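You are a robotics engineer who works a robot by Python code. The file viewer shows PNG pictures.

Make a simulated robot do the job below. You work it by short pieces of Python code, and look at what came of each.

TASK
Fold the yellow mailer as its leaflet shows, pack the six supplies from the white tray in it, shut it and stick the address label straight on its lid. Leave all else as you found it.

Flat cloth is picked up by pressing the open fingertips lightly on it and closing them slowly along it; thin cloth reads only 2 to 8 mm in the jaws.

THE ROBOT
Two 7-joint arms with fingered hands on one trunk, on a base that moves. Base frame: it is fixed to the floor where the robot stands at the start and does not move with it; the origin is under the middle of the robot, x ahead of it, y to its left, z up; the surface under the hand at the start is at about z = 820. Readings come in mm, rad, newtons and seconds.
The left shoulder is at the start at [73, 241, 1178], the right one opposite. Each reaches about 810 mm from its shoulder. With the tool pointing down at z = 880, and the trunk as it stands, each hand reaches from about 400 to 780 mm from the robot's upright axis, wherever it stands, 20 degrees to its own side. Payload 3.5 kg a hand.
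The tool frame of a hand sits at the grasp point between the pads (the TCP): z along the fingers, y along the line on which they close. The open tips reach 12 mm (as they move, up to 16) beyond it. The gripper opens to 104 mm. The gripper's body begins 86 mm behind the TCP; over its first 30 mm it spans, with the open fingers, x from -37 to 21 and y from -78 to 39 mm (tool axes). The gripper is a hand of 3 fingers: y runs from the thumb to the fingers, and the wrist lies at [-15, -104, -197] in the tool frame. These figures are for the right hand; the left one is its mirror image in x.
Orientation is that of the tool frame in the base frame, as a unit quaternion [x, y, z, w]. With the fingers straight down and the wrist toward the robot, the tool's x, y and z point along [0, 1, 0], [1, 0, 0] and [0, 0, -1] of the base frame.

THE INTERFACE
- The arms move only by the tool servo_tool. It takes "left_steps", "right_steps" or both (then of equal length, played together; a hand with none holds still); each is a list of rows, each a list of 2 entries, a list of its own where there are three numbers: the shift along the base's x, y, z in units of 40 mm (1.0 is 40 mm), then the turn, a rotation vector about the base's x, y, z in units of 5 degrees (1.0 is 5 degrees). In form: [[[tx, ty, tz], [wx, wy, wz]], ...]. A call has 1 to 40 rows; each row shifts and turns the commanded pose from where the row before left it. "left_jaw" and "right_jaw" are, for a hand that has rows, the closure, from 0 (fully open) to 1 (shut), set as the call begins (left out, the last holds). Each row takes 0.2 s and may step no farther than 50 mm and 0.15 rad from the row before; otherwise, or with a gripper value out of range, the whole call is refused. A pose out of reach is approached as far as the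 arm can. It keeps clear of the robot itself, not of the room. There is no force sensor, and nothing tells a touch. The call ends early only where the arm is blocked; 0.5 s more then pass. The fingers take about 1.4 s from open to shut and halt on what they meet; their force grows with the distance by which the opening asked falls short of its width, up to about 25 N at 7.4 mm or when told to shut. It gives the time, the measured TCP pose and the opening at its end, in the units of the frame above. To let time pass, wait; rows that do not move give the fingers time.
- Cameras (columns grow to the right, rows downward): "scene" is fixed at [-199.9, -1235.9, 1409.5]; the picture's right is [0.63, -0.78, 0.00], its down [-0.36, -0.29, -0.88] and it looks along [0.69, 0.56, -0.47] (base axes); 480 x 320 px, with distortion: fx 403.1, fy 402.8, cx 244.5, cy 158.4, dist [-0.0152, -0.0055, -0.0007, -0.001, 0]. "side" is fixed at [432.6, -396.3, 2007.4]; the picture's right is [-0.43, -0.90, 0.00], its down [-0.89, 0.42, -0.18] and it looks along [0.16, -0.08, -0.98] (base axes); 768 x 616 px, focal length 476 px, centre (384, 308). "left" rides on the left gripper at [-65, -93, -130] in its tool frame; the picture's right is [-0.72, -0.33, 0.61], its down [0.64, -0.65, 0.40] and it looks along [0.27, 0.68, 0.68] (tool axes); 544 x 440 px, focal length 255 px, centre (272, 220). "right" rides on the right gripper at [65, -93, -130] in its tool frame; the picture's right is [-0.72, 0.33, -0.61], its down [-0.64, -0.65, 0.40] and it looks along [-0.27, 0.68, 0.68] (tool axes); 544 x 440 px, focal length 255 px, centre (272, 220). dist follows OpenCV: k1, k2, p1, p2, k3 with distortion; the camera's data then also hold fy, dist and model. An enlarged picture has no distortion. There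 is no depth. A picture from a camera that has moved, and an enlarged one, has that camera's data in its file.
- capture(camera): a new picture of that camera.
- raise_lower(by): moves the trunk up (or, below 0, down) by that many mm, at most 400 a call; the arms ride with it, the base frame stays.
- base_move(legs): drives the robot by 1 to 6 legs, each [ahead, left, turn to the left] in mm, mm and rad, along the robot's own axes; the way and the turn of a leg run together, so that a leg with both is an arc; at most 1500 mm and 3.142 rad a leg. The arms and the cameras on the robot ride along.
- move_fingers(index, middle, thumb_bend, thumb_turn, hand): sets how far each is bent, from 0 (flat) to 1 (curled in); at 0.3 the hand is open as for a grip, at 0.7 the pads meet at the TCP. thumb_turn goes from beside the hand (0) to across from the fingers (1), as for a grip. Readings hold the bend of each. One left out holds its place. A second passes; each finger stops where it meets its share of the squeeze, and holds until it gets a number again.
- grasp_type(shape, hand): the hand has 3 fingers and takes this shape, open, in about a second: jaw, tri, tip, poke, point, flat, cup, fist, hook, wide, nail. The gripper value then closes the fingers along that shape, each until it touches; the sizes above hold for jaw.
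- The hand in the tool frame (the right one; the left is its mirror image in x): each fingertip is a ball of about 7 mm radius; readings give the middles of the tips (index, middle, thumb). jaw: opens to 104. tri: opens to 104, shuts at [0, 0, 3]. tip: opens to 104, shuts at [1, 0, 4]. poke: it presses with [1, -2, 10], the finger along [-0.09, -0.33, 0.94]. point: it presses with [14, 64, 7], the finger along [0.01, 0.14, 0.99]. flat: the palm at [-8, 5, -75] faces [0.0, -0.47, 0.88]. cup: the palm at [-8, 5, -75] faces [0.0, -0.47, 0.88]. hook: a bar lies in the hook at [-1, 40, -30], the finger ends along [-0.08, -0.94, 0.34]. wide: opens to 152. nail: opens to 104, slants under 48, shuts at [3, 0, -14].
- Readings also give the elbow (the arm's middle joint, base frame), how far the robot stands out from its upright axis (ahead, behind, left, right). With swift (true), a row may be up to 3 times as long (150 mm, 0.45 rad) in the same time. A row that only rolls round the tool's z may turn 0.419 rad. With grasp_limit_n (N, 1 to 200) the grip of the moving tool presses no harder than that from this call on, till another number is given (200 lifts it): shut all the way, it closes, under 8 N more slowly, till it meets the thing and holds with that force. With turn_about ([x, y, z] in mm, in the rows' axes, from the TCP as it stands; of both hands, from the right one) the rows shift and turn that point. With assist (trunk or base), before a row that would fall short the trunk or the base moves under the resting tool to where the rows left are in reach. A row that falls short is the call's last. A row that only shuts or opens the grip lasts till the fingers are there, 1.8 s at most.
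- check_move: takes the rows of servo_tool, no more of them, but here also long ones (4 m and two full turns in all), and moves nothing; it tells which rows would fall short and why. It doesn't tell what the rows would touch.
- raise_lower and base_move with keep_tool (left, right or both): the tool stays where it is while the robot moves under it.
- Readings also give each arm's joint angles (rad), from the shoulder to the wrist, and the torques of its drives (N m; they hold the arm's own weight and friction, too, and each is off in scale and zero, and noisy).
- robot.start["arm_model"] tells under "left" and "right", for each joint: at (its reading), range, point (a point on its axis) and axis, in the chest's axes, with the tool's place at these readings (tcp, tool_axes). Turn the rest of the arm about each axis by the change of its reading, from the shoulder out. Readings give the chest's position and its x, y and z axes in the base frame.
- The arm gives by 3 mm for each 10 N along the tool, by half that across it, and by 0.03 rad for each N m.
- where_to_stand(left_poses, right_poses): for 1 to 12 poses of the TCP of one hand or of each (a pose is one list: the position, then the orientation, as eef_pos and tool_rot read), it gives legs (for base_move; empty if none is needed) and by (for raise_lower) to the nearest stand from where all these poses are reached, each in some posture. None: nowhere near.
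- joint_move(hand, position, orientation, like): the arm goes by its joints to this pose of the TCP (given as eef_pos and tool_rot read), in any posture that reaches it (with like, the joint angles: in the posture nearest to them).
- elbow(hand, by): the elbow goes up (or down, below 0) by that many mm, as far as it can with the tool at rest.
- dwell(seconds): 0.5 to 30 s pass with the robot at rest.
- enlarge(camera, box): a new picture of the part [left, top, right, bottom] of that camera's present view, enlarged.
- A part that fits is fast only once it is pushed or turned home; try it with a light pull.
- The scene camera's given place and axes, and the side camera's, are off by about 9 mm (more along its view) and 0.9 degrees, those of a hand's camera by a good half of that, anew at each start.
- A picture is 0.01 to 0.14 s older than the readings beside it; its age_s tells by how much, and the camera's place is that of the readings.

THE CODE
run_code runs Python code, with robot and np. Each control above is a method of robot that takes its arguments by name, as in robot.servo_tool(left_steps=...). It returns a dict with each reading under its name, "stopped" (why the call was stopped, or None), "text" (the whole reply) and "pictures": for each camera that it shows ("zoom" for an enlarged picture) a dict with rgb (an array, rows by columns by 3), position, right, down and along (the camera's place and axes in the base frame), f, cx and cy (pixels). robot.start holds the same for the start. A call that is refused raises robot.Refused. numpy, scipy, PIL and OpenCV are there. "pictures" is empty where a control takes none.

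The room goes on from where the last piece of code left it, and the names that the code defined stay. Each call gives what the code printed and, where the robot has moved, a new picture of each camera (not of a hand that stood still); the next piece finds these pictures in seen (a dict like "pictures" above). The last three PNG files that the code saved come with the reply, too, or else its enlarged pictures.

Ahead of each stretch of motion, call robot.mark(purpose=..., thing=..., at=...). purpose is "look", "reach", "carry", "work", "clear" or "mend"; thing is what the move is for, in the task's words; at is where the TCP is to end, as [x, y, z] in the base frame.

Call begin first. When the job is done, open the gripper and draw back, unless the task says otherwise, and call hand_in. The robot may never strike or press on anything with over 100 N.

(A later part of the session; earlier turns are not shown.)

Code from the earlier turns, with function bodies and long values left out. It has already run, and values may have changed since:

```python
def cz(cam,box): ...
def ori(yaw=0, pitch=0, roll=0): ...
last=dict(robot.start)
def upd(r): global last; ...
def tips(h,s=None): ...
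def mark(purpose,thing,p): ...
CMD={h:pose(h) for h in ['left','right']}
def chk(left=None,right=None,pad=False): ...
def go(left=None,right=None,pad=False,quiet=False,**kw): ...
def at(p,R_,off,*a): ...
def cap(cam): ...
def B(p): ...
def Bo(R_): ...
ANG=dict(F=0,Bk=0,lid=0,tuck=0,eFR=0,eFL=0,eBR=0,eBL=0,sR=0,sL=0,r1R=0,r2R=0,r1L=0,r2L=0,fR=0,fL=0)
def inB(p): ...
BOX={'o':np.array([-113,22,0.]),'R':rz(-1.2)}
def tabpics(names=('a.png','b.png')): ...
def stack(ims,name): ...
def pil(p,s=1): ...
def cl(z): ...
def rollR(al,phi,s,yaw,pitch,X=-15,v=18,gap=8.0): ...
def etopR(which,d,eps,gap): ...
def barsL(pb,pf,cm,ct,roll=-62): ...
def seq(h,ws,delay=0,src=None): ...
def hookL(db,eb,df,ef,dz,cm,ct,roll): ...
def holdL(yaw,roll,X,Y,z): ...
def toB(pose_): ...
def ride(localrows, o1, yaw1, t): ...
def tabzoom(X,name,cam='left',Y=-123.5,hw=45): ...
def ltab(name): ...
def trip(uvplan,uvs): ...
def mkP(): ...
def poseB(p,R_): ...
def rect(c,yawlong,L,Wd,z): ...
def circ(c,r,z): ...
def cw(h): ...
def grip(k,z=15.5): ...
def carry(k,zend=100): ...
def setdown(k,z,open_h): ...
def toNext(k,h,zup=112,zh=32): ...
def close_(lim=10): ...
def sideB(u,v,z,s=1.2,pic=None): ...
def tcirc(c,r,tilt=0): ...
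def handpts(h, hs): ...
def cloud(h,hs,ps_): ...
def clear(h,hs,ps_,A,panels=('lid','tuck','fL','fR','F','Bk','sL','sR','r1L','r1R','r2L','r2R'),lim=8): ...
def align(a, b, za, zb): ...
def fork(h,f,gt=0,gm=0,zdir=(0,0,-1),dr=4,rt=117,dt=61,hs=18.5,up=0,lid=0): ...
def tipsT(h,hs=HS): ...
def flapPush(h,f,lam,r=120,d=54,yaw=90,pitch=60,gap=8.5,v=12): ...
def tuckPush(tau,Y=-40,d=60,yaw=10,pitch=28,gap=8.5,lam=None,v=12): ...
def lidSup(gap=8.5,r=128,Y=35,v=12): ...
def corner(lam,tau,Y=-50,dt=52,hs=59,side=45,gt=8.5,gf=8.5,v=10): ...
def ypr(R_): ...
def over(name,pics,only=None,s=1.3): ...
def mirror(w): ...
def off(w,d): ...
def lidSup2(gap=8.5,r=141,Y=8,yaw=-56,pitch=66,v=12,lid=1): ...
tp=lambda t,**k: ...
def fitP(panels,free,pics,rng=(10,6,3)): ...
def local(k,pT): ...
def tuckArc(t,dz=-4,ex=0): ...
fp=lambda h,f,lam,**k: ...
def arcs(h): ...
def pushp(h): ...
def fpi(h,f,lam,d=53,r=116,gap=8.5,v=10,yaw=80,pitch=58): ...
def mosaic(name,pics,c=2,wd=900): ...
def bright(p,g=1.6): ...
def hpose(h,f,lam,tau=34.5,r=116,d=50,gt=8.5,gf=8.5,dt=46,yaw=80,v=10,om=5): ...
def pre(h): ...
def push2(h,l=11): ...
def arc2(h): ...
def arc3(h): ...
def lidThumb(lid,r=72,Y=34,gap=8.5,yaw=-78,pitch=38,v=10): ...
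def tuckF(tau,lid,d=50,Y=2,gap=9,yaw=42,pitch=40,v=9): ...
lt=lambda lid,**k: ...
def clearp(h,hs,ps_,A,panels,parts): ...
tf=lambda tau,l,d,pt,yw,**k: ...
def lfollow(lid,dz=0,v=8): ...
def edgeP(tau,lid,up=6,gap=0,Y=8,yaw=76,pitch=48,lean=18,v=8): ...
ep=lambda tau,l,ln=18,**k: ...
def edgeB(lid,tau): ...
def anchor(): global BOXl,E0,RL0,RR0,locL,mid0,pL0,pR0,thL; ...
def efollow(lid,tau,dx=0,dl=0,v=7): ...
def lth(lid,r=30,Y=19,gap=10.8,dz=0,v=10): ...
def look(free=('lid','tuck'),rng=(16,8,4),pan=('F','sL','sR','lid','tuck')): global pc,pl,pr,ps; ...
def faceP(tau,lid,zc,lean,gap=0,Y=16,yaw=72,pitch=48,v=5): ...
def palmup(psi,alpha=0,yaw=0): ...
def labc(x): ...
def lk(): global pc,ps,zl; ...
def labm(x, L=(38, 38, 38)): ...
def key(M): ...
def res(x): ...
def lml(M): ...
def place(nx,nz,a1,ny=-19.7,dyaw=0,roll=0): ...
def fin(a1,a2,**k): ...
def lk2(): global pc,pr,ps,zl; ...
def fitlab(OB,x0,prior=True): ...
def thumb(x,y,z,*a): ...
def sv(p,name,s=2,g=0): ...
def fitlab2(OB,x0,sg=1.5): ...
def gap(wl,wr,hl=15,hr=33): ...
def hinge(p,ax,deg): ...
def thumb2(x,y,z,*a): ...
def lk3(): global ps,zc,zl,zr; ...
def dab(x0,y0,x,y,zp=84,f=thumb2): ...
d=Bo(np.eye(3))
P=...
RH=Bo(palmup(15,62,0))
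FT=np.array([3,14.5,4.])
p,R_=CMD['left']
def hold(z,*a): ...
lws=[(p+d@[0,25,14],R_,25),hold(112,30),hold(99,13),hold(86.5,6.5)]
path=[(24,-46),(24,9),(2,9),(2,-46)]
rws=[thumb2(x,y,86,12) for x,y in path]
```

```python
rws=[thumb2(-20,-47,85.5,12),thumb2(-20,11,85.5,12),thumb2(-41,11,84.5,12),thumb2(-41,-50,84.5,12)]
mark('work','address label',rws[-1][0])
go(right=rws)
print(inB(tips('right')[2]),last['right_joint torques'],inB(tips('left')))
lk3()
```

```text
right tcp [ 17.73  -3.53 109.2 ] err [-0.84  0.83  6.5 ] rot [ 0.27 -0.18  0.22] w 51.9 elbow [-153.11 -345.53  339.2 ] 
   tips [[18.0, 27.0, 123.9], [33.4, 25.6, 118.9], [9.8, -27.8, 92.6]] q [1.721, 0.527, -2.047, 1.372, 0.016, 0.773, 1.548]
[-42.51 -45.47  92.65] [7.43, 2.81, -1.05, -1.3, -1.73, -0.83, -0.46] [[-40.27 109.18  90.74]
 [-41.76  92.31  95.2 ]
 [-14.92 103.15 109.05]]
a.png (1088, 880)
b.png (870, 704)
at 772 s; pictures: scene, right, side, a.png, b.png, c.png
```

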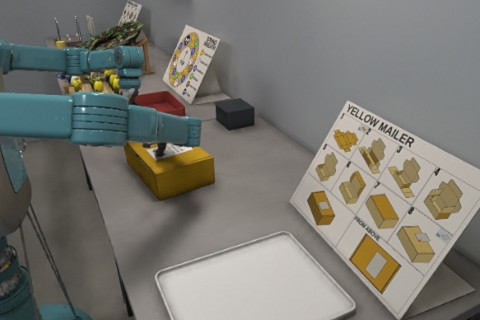

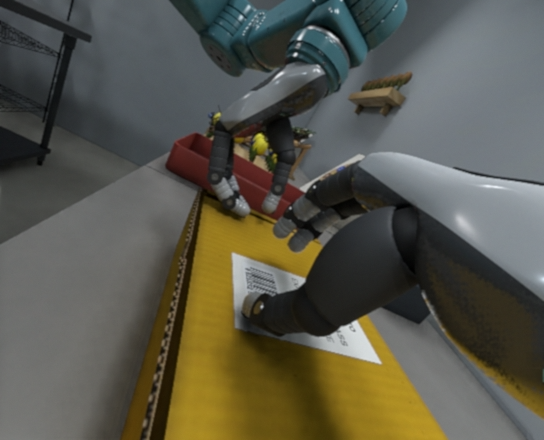

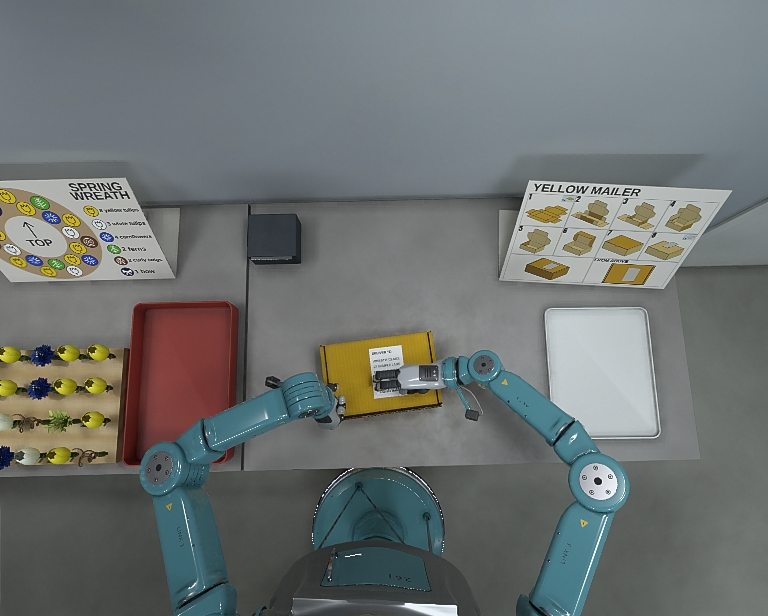

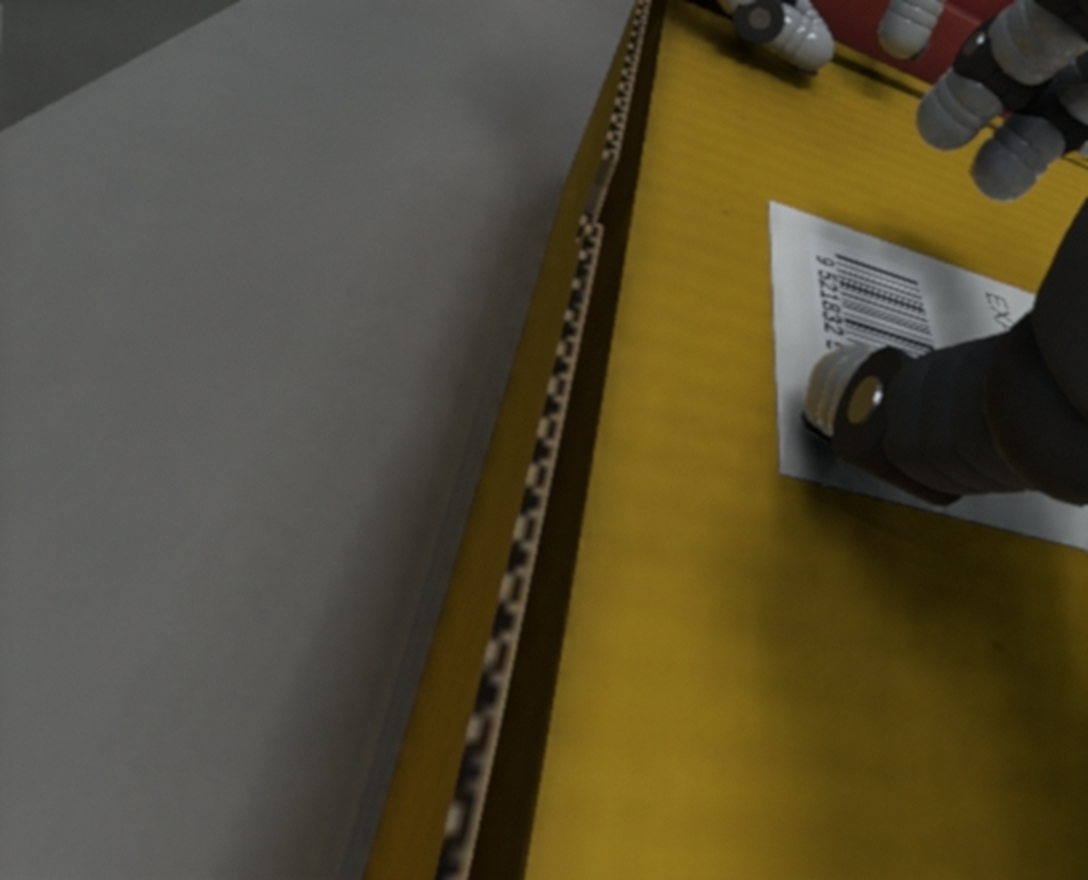

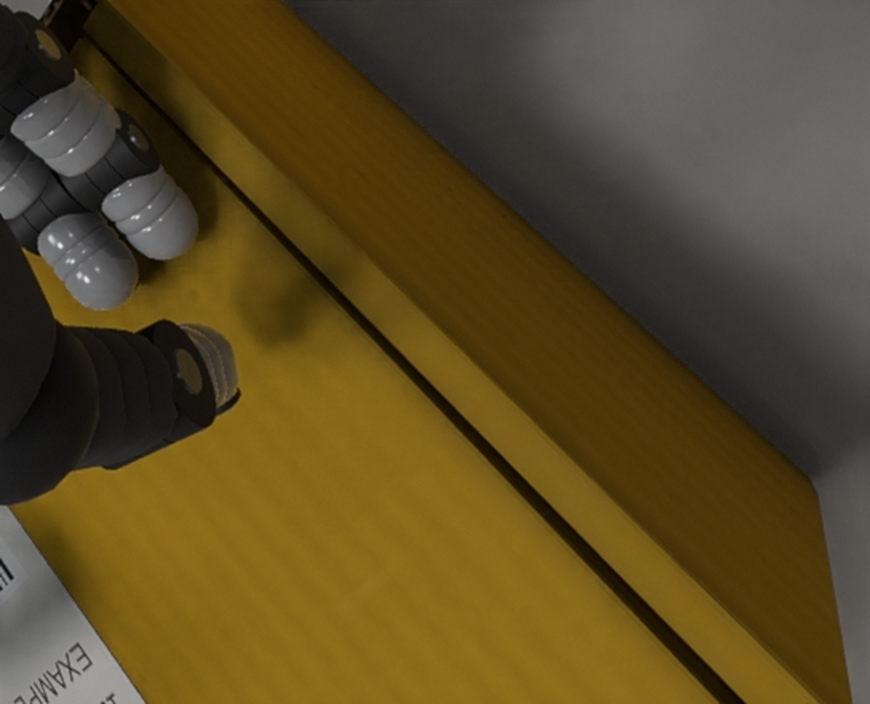

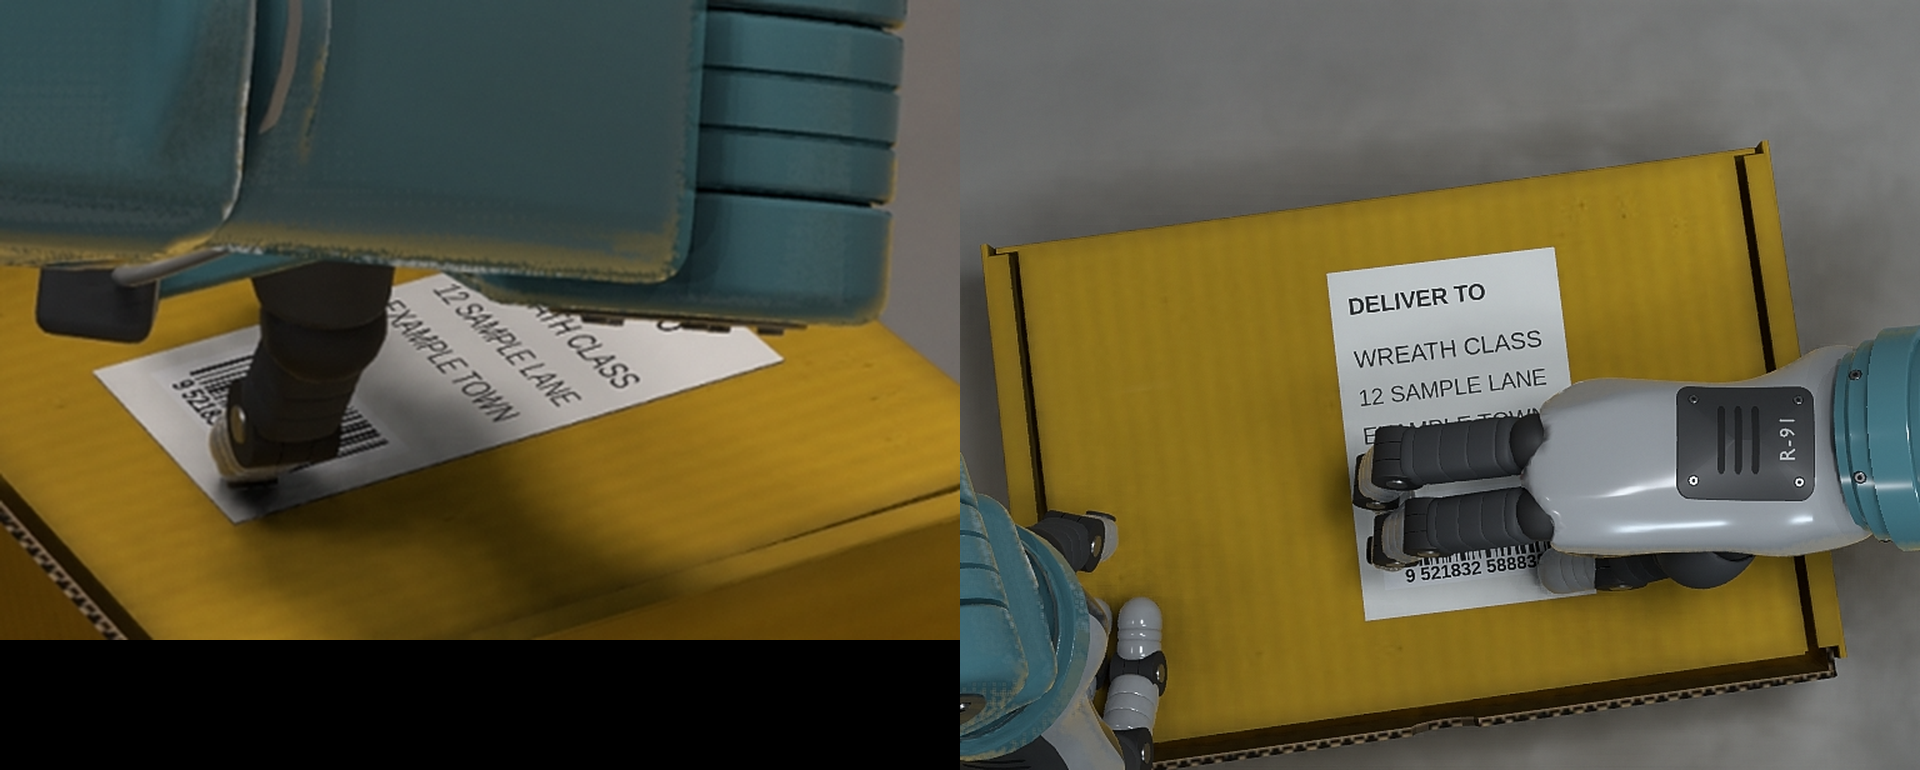

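```python
S=lambda u,v,z: sideB(u,v,z,s=1.25)
print('front wall top outer R',S(877,676,85),'inner',S(876,666,85),'mid-left',S(220,765,85))
print('lid front edge',S(846,653,82),S(200,742,82),'back',S(58,247,86),S(775,150,86))
a,b,c=S(367,273,85.5),S(594,247,85.5),S(406,621,83); print('label',a,b,c,'yaw',np.degrees(np.arctan2((a-c)[1],(a-c)[0])),np.degrees(np.arctan2((b-a)[0],-(b-a)[1])))
print(ANG)
z1=cz('side',[415,385,455,418]); z2=cz('scene',[140,160,180,202]); z3=cz('scene',[120,135,225,205]); z4=cap('right')
mosaic('a.png',[z1,z2,z3,z4])
```

```text
front wall top outer R [ -88.3 -128.9   85. ] inner [ -85.2 -129.1   85. ] mid-left [-89.5  85.5  85. ]
lid front edge [ -79.9 -120.4   82. ] [-81.6  91.3  82. ] back [ 83.6 119.8  86. ] [  85.7 -120.4   86. ]
label [62.2 19.3 85.5] [ 61.2 -56.4  85.5] [-51.8  20.4  83. ] yaw -0.5528368558744606 -0.7568354961583119
{'F': 87.6, 'Bk': 88.6, 'lid': 92, 'tuck': 86, 'eFR': 90, 'eFL': 90, 'eBR': 90, 'eBL': 90, 'sR': 89.5, 'sL': 90, 'r1R': 88, 'r2R': 92, 'r1L': 88, 'r2L': 92, 'fR': 90, 'fL': 90, 'tip': 0}
at 772 s; pictures: a.png
```

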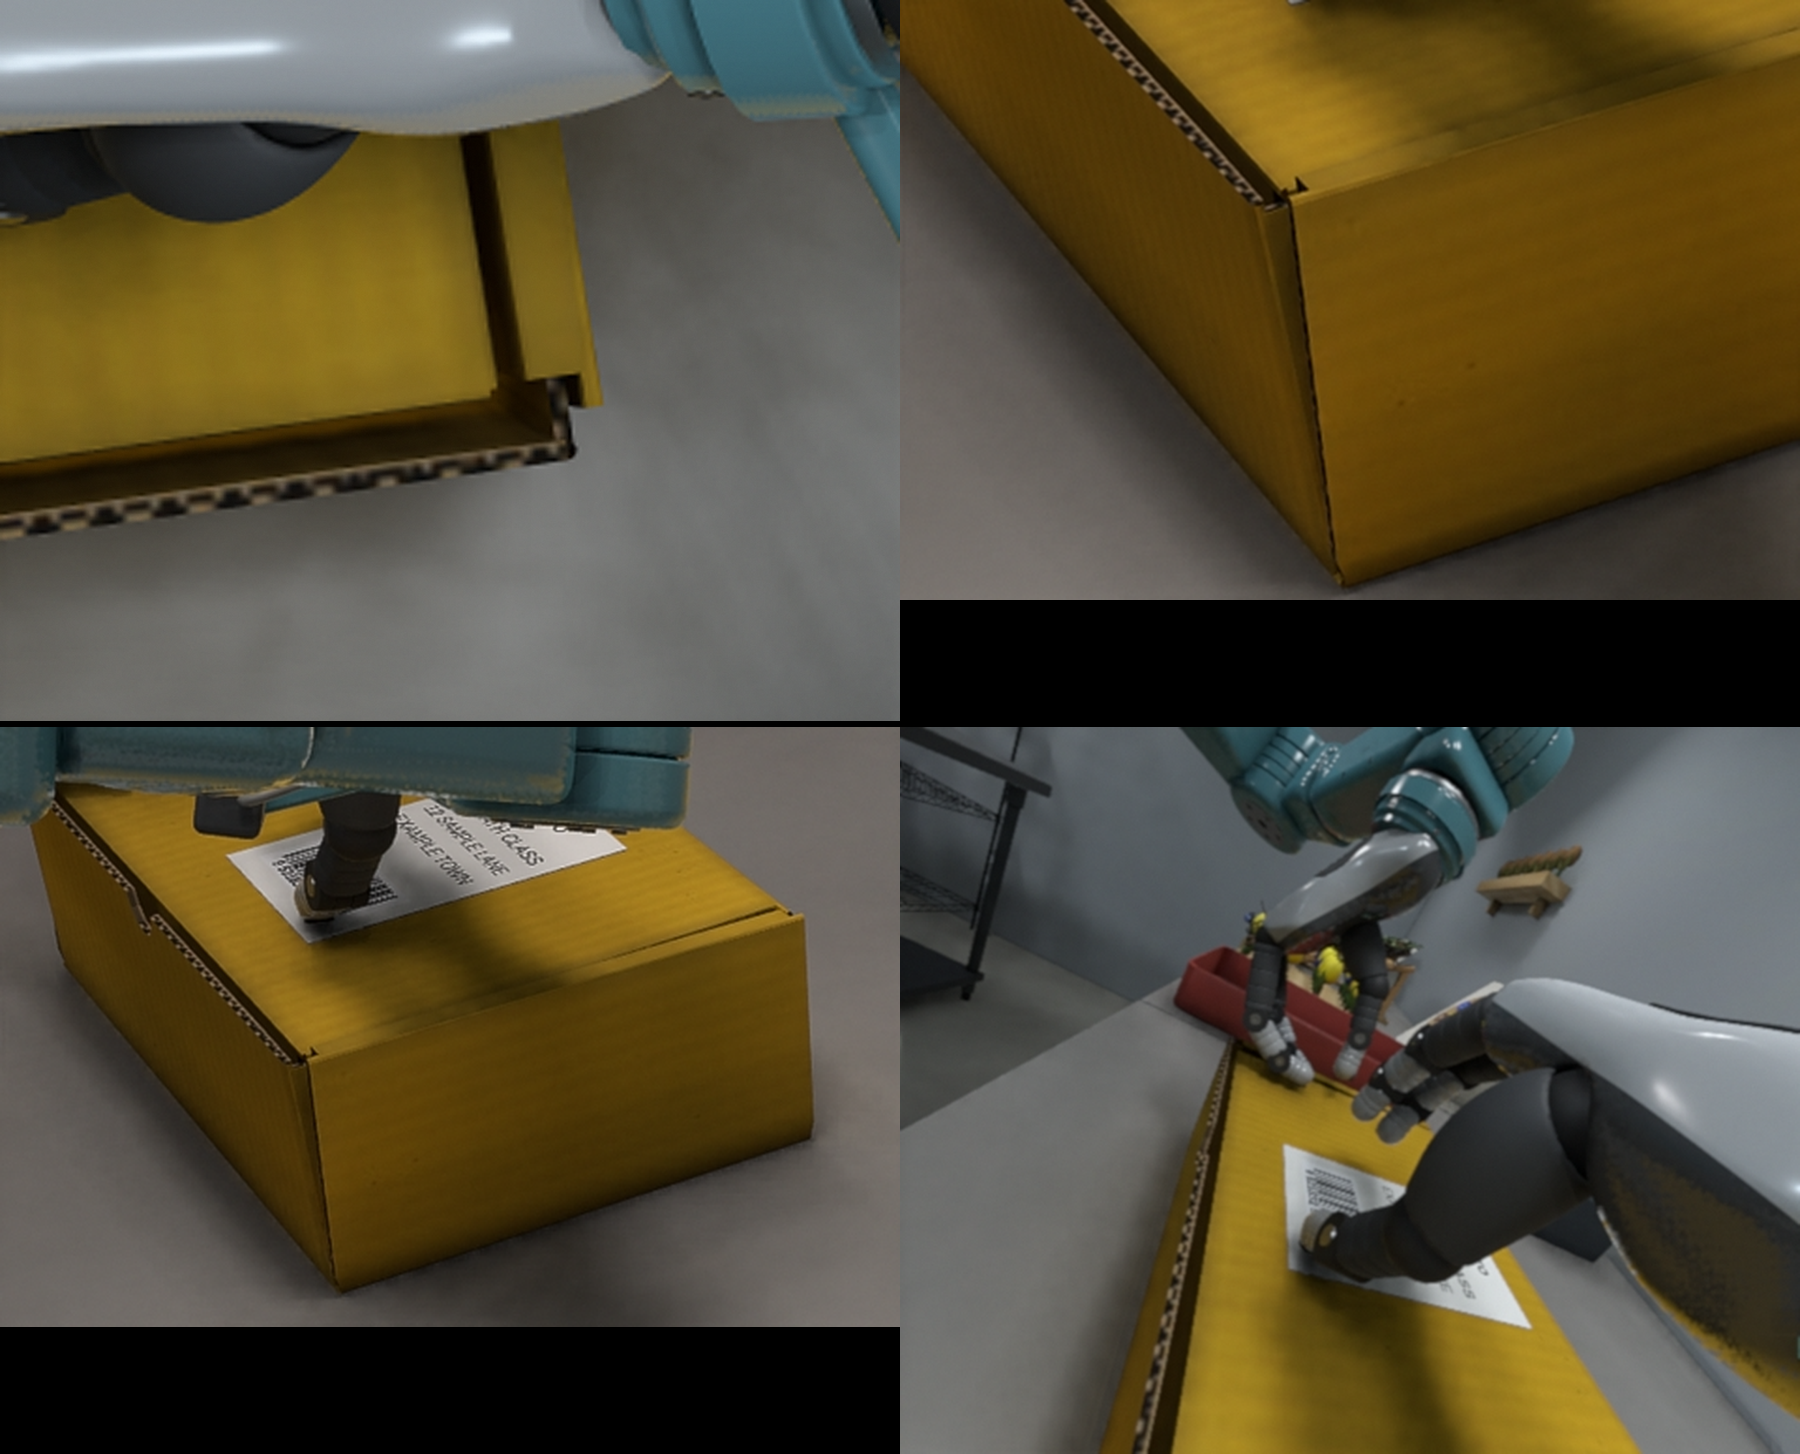

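```python
pl_,Rl_=CMD['left']; pr_,Rr_=CMD['right']
lws=[(pl_+[0,0,26],Rl_,26),(pl_+[-3,12,62],Rl_,38),(np.array([-10,250,235.]),Rl_,36)]
rws=[(pr_+[0,0,26],Rr_,26),(pr_+[0,-12,62],Rr_,38),(np.array([10,-150,240.]),Bo(ori(70,25,8)),36)]
if chk(left=lws,right=rws):
    mark('clear','yellow mailer',rws[-1][0])
    go(left=lws,right=rws,left_jaw=0,right_jaw=0,grasp_limit_n=200)
    upd(robot.dwell(seconds=1.5))
    ps=cz('side',[305,315,460,435]); zc=cz('scene',[115,125,225,205]); zl=cap('left'); zr=cap('right')
    sv(ps,'a.png',1.6); sv(zc,'b.png',2.2); mosaic('c.png',[zl,zr])
    print(last['left_width'],last['right_width'])
```

```text
7 rows: every row is in reach
left tcp [-10.12 249.25 235.5 ] err [-0.12 -0.75  0.5 ] rot [ 0.32 -0.22 -0.  ] w 97.9 elbow [-167.91  494.57  352.  ] 
   tips [[-59.0, 249.7, 204.0], [-60.4, 232.0, 206.4], [42.2, 254.4, 263.1]] q [1.649, 0.927, -1.129, 1.897, -1.243, 1.82, 1.079]
right tcp [   6.13 -150.21  240.9 ] err [-3.87 -0.21  0.9 ] rot [-0.02 -0.16  0.38] w 151.8 elbow [-251.44 -442.44  427.6 ] 
   tips [[23.1, -84.1, 288.3], [39.9, -86.3, 286.0], [-15.3, -228.9, 219.4]] q [2.215, 0.949, -2.21, 1.658, -0.166, 0.855, 1.822]
a.png (1228, 985)
b.png (1056, 704)
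97.9 151.8
at 778 s; pictures: scene, right, left, side, a.png, b.png, c.png
```

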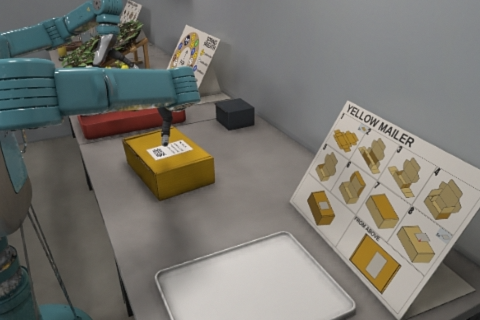

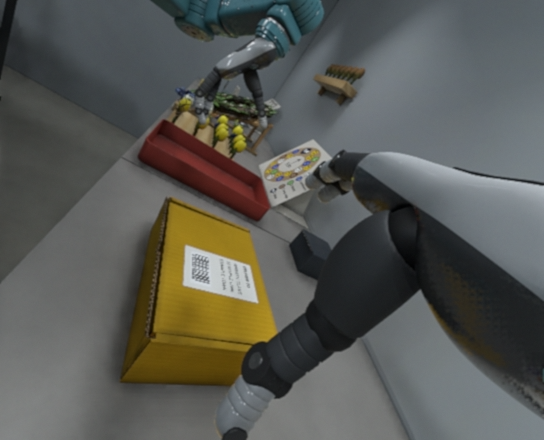

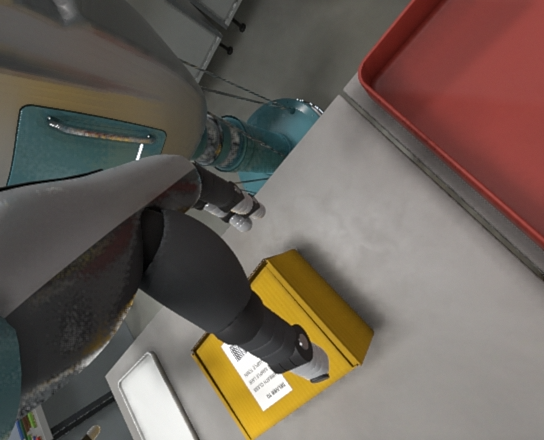

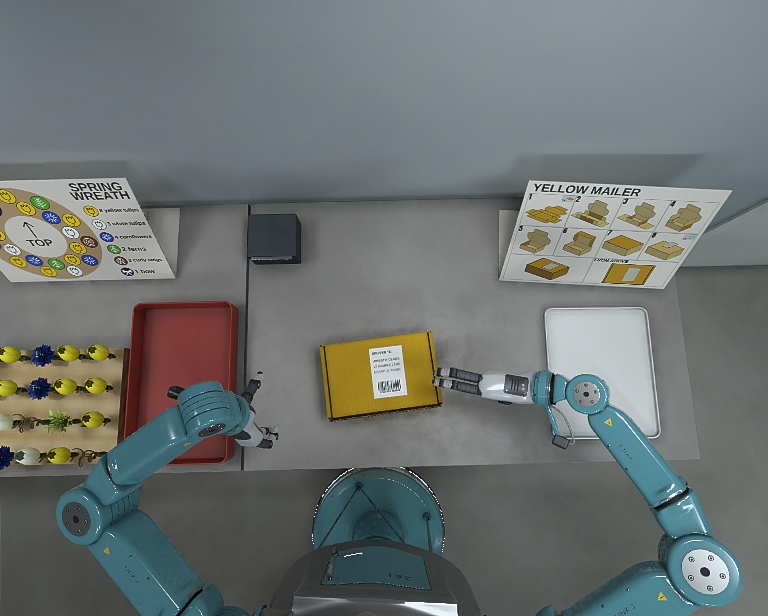

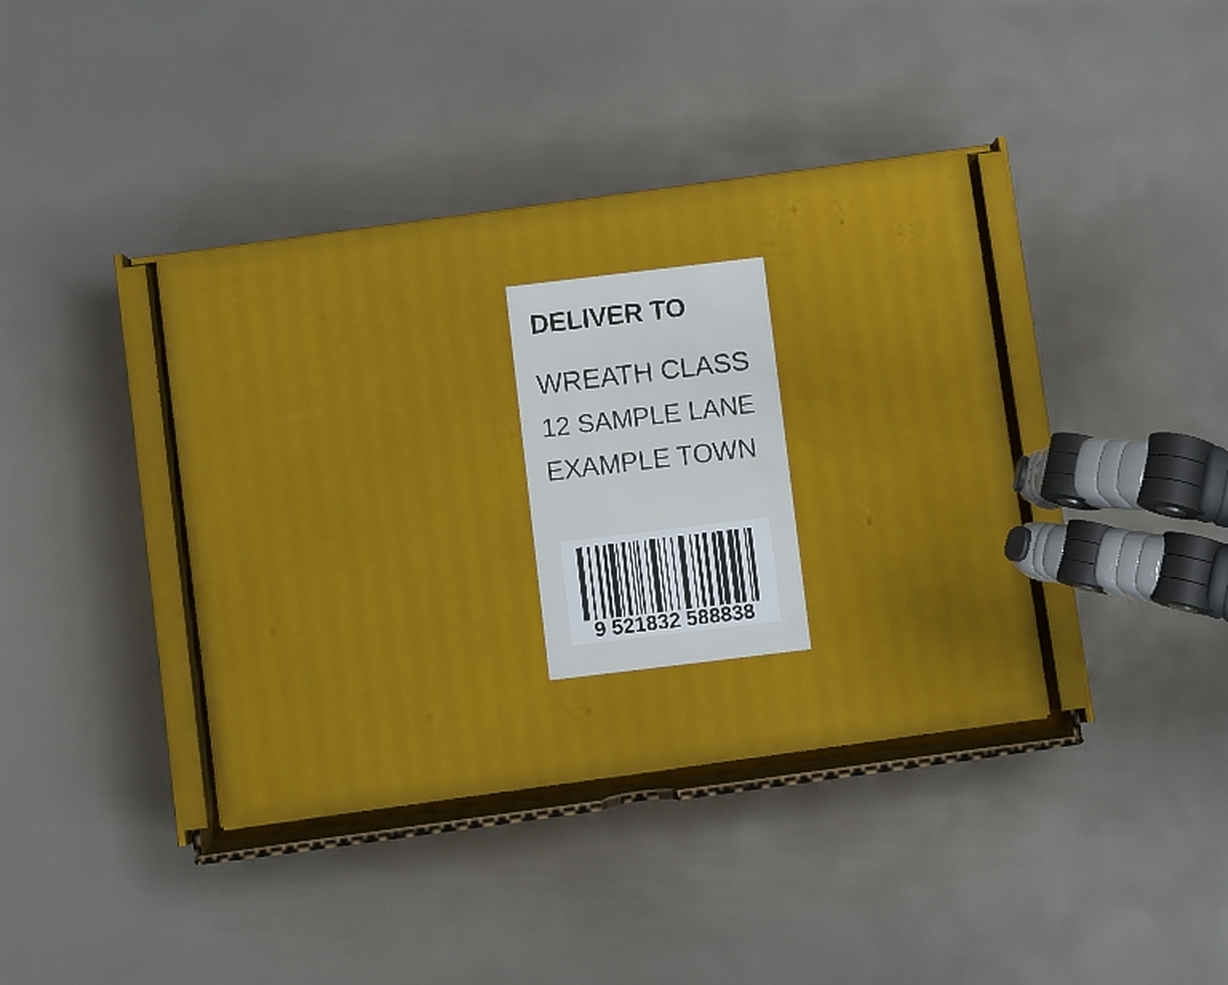

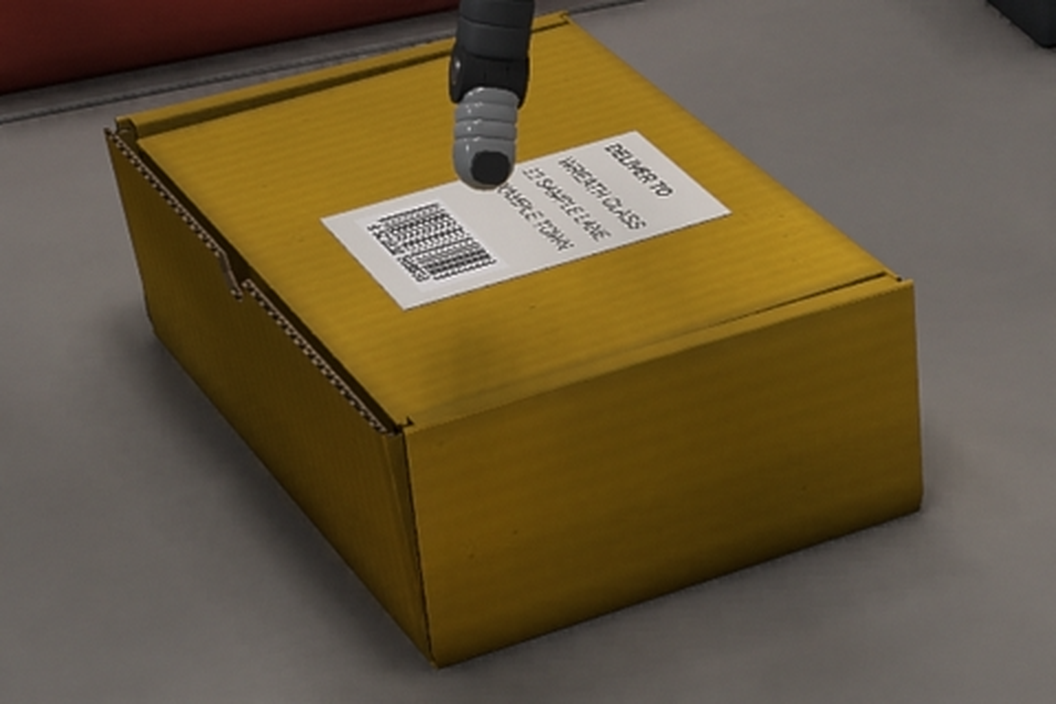

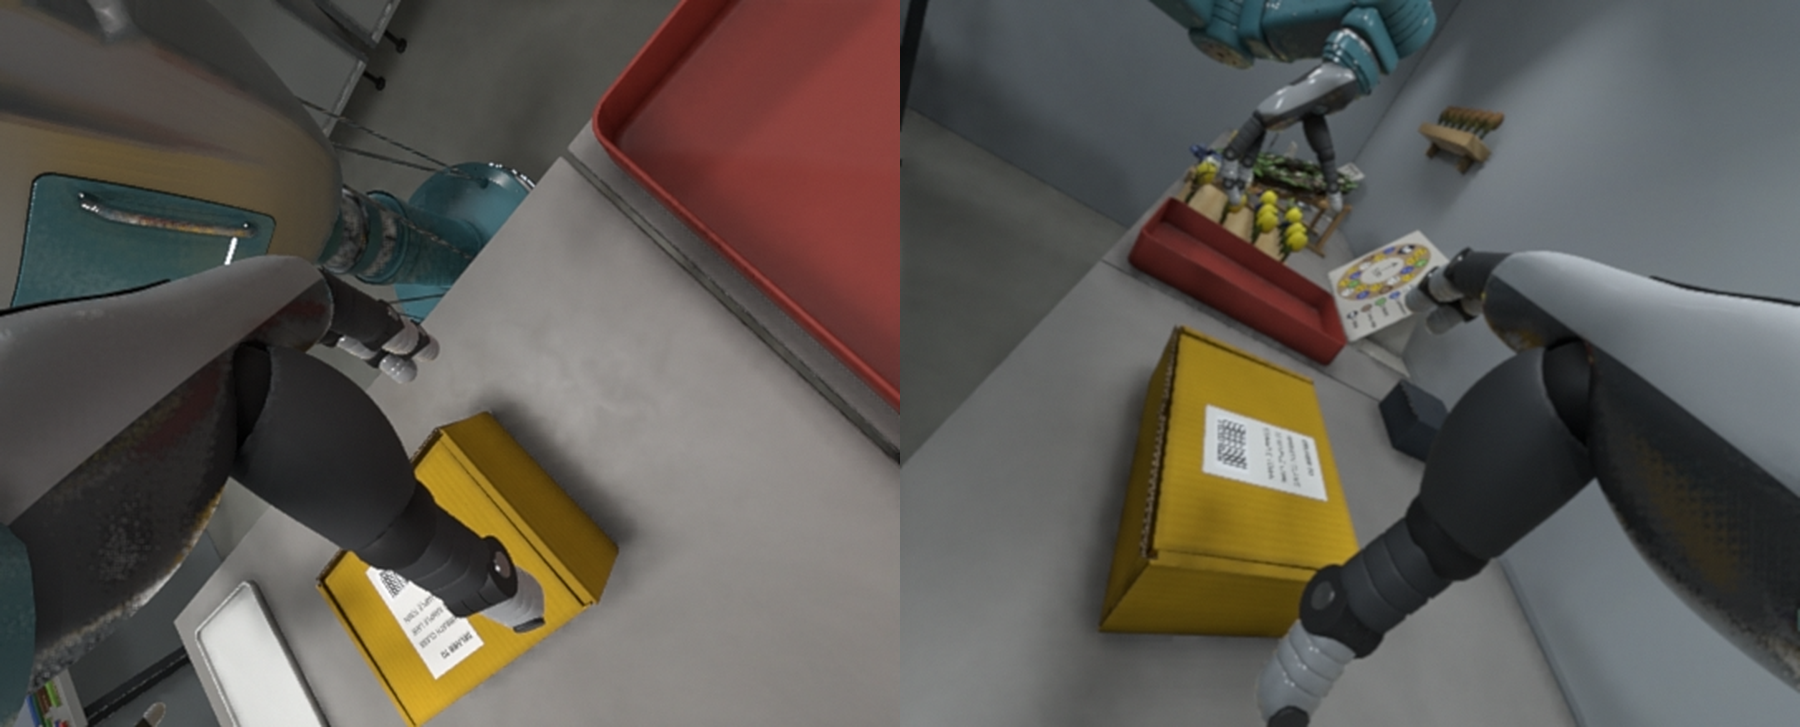

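```python
S=lambda u,v,z: sideB(u,v,z,s=1.6)
fl,fr,nl,nr=S(506,286,85.5),S(764,257,85.5),S(550,680,83.5),S(811,649,83.5)
b1,b2,f1,f2=S(157,256,86),S(968,147,86),S(222,829,82.5),S(1050,716,82.5)
ang=lambda a,b: np.degrees(np.arctan2((b-a)[0],-(b-a)[1]))
print('label',ang(fl,fr),ang(nl,nr),'lid',ang(b1,b2),ang(f1,f2),'centre',(fl+fr+nl+nr)/4-(b1+b2+f1+f2)/4)
z1=cz('scene',[143,136,197,165]); z2=cz('right',[170,230,275,315])
mosaic('a.png',[z1,z2],wd=950)
st=robot.start['pictures']
mosaic('b.png',[st['side'],cap('side'),st['scene'],cap('scene')],wd=950)
```

```text
label -0.8303154862580119 -0.606281915517349 lid 0.4537711755160238 0.38308349844636985 centre [  2.8  -17.27   0.25]
at 782 s; pictures: a.png, b.png
```

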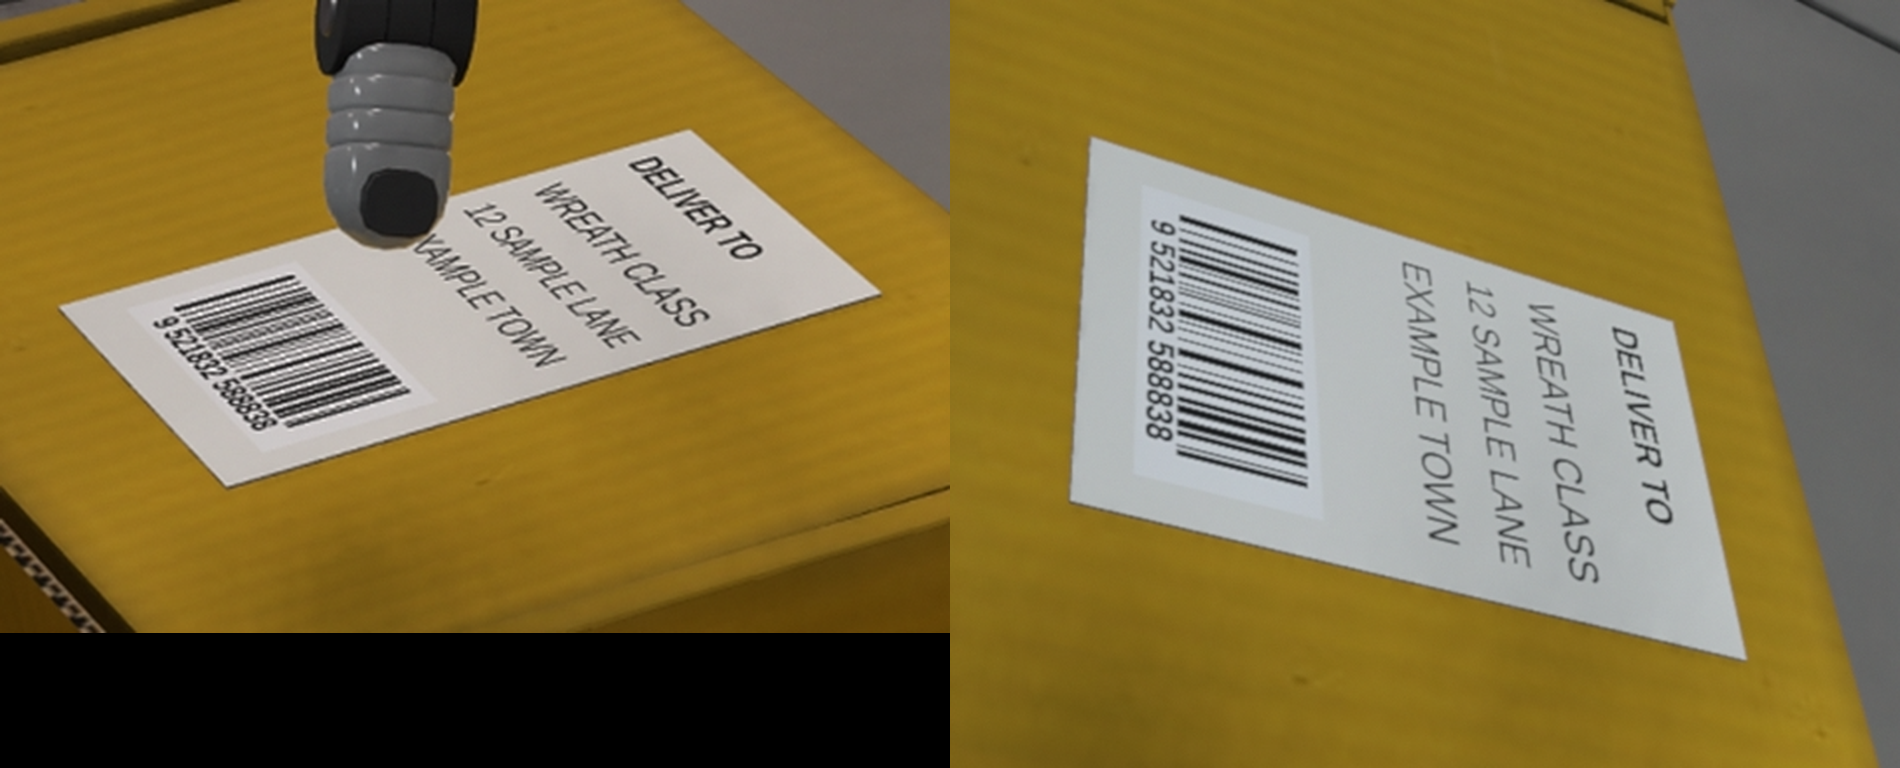

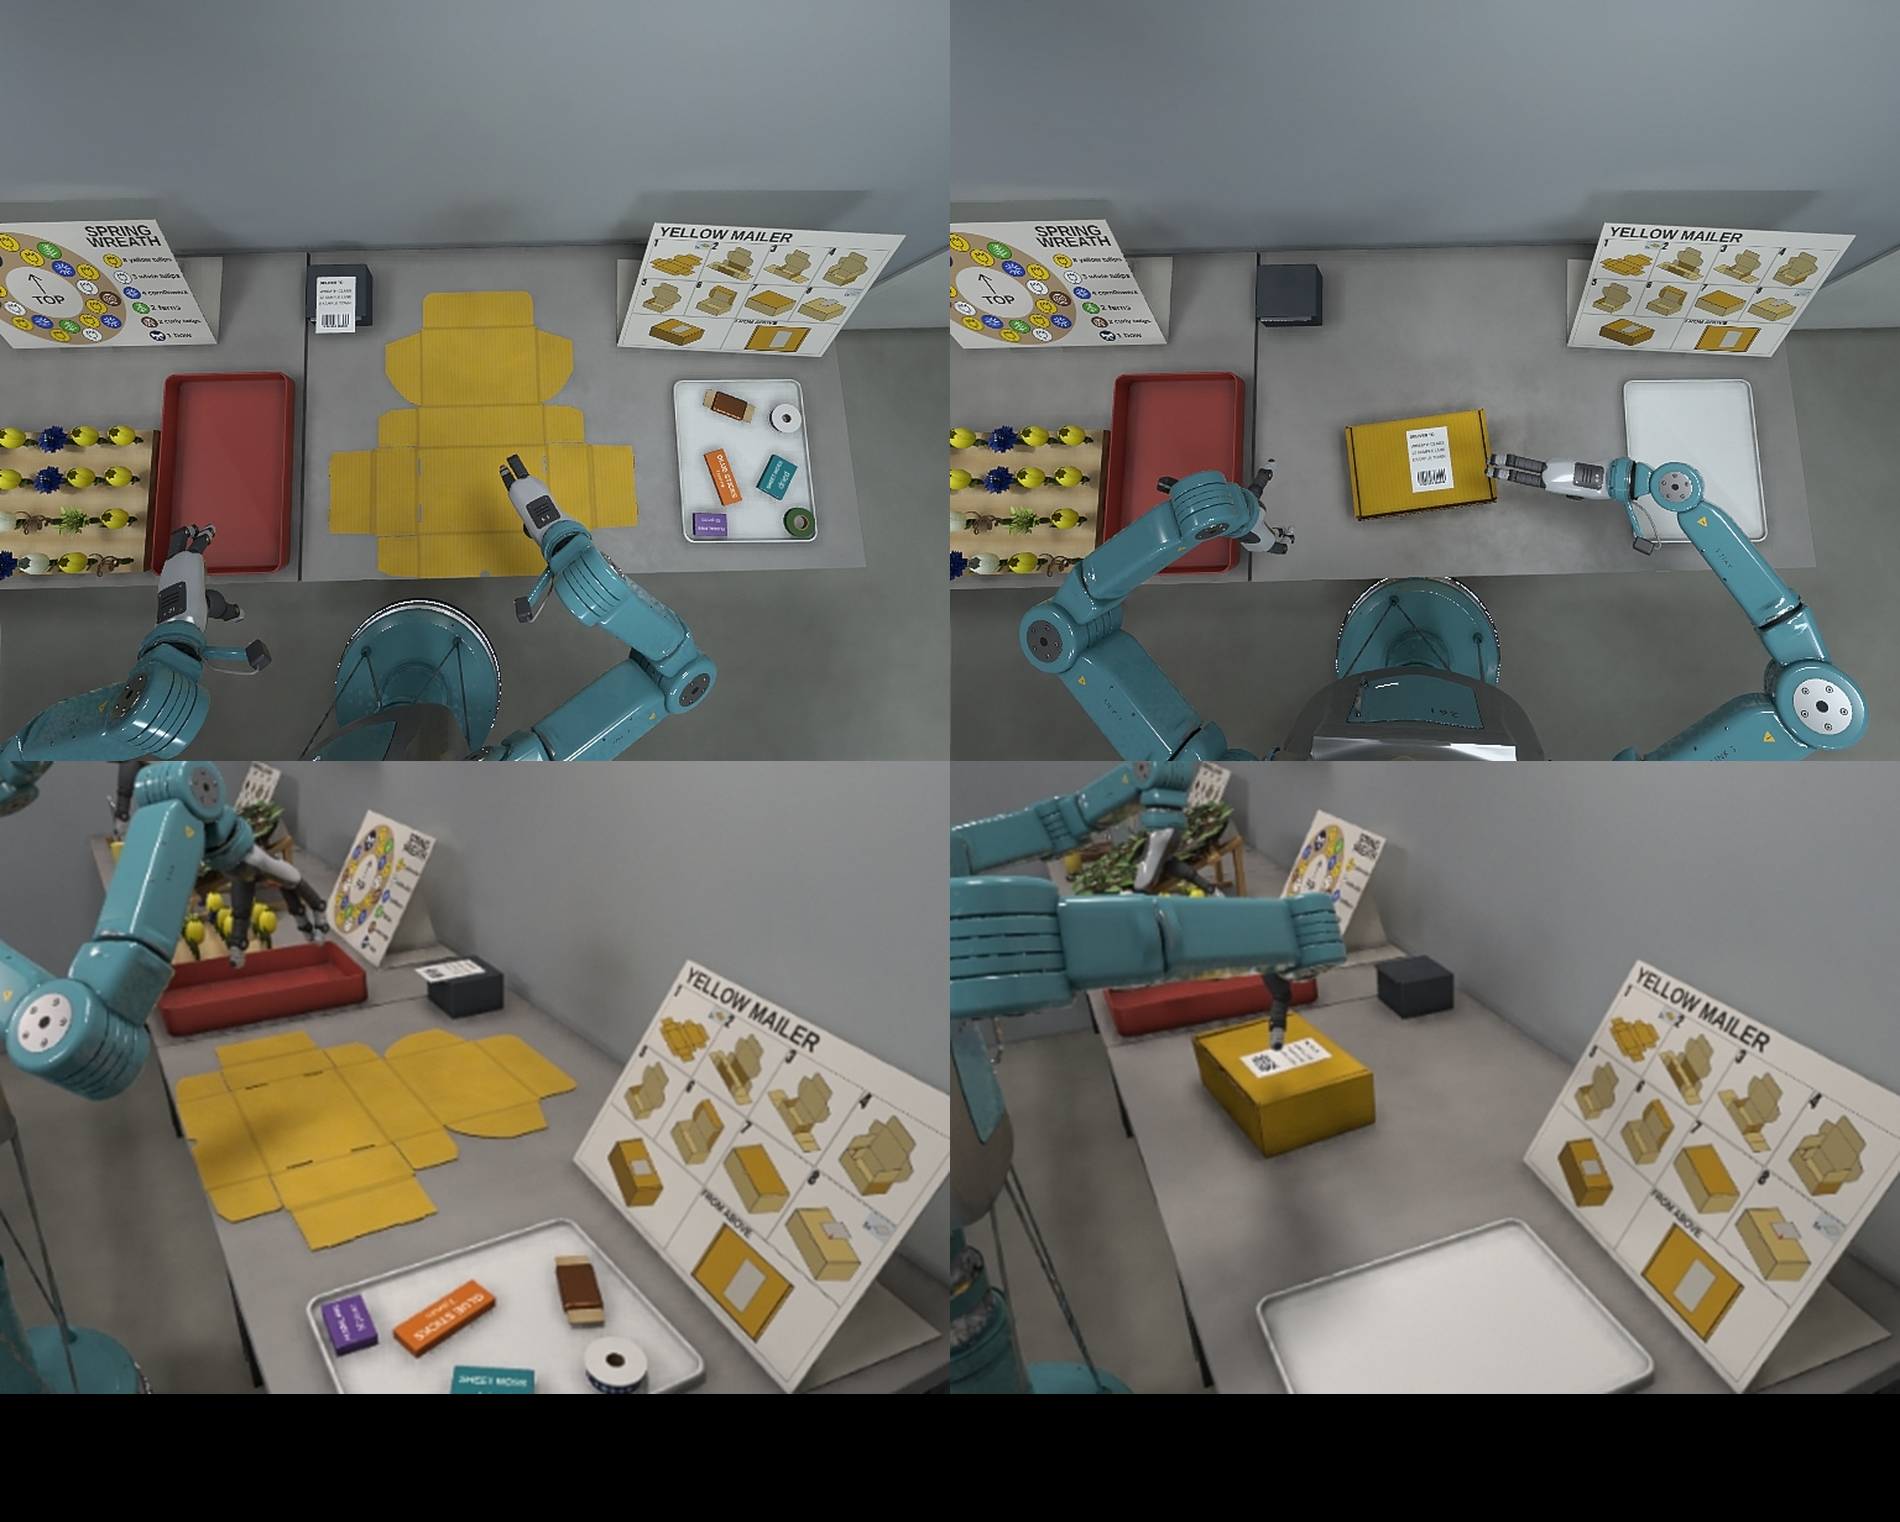

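Request:
hand_in()

```text
Handed in.
```

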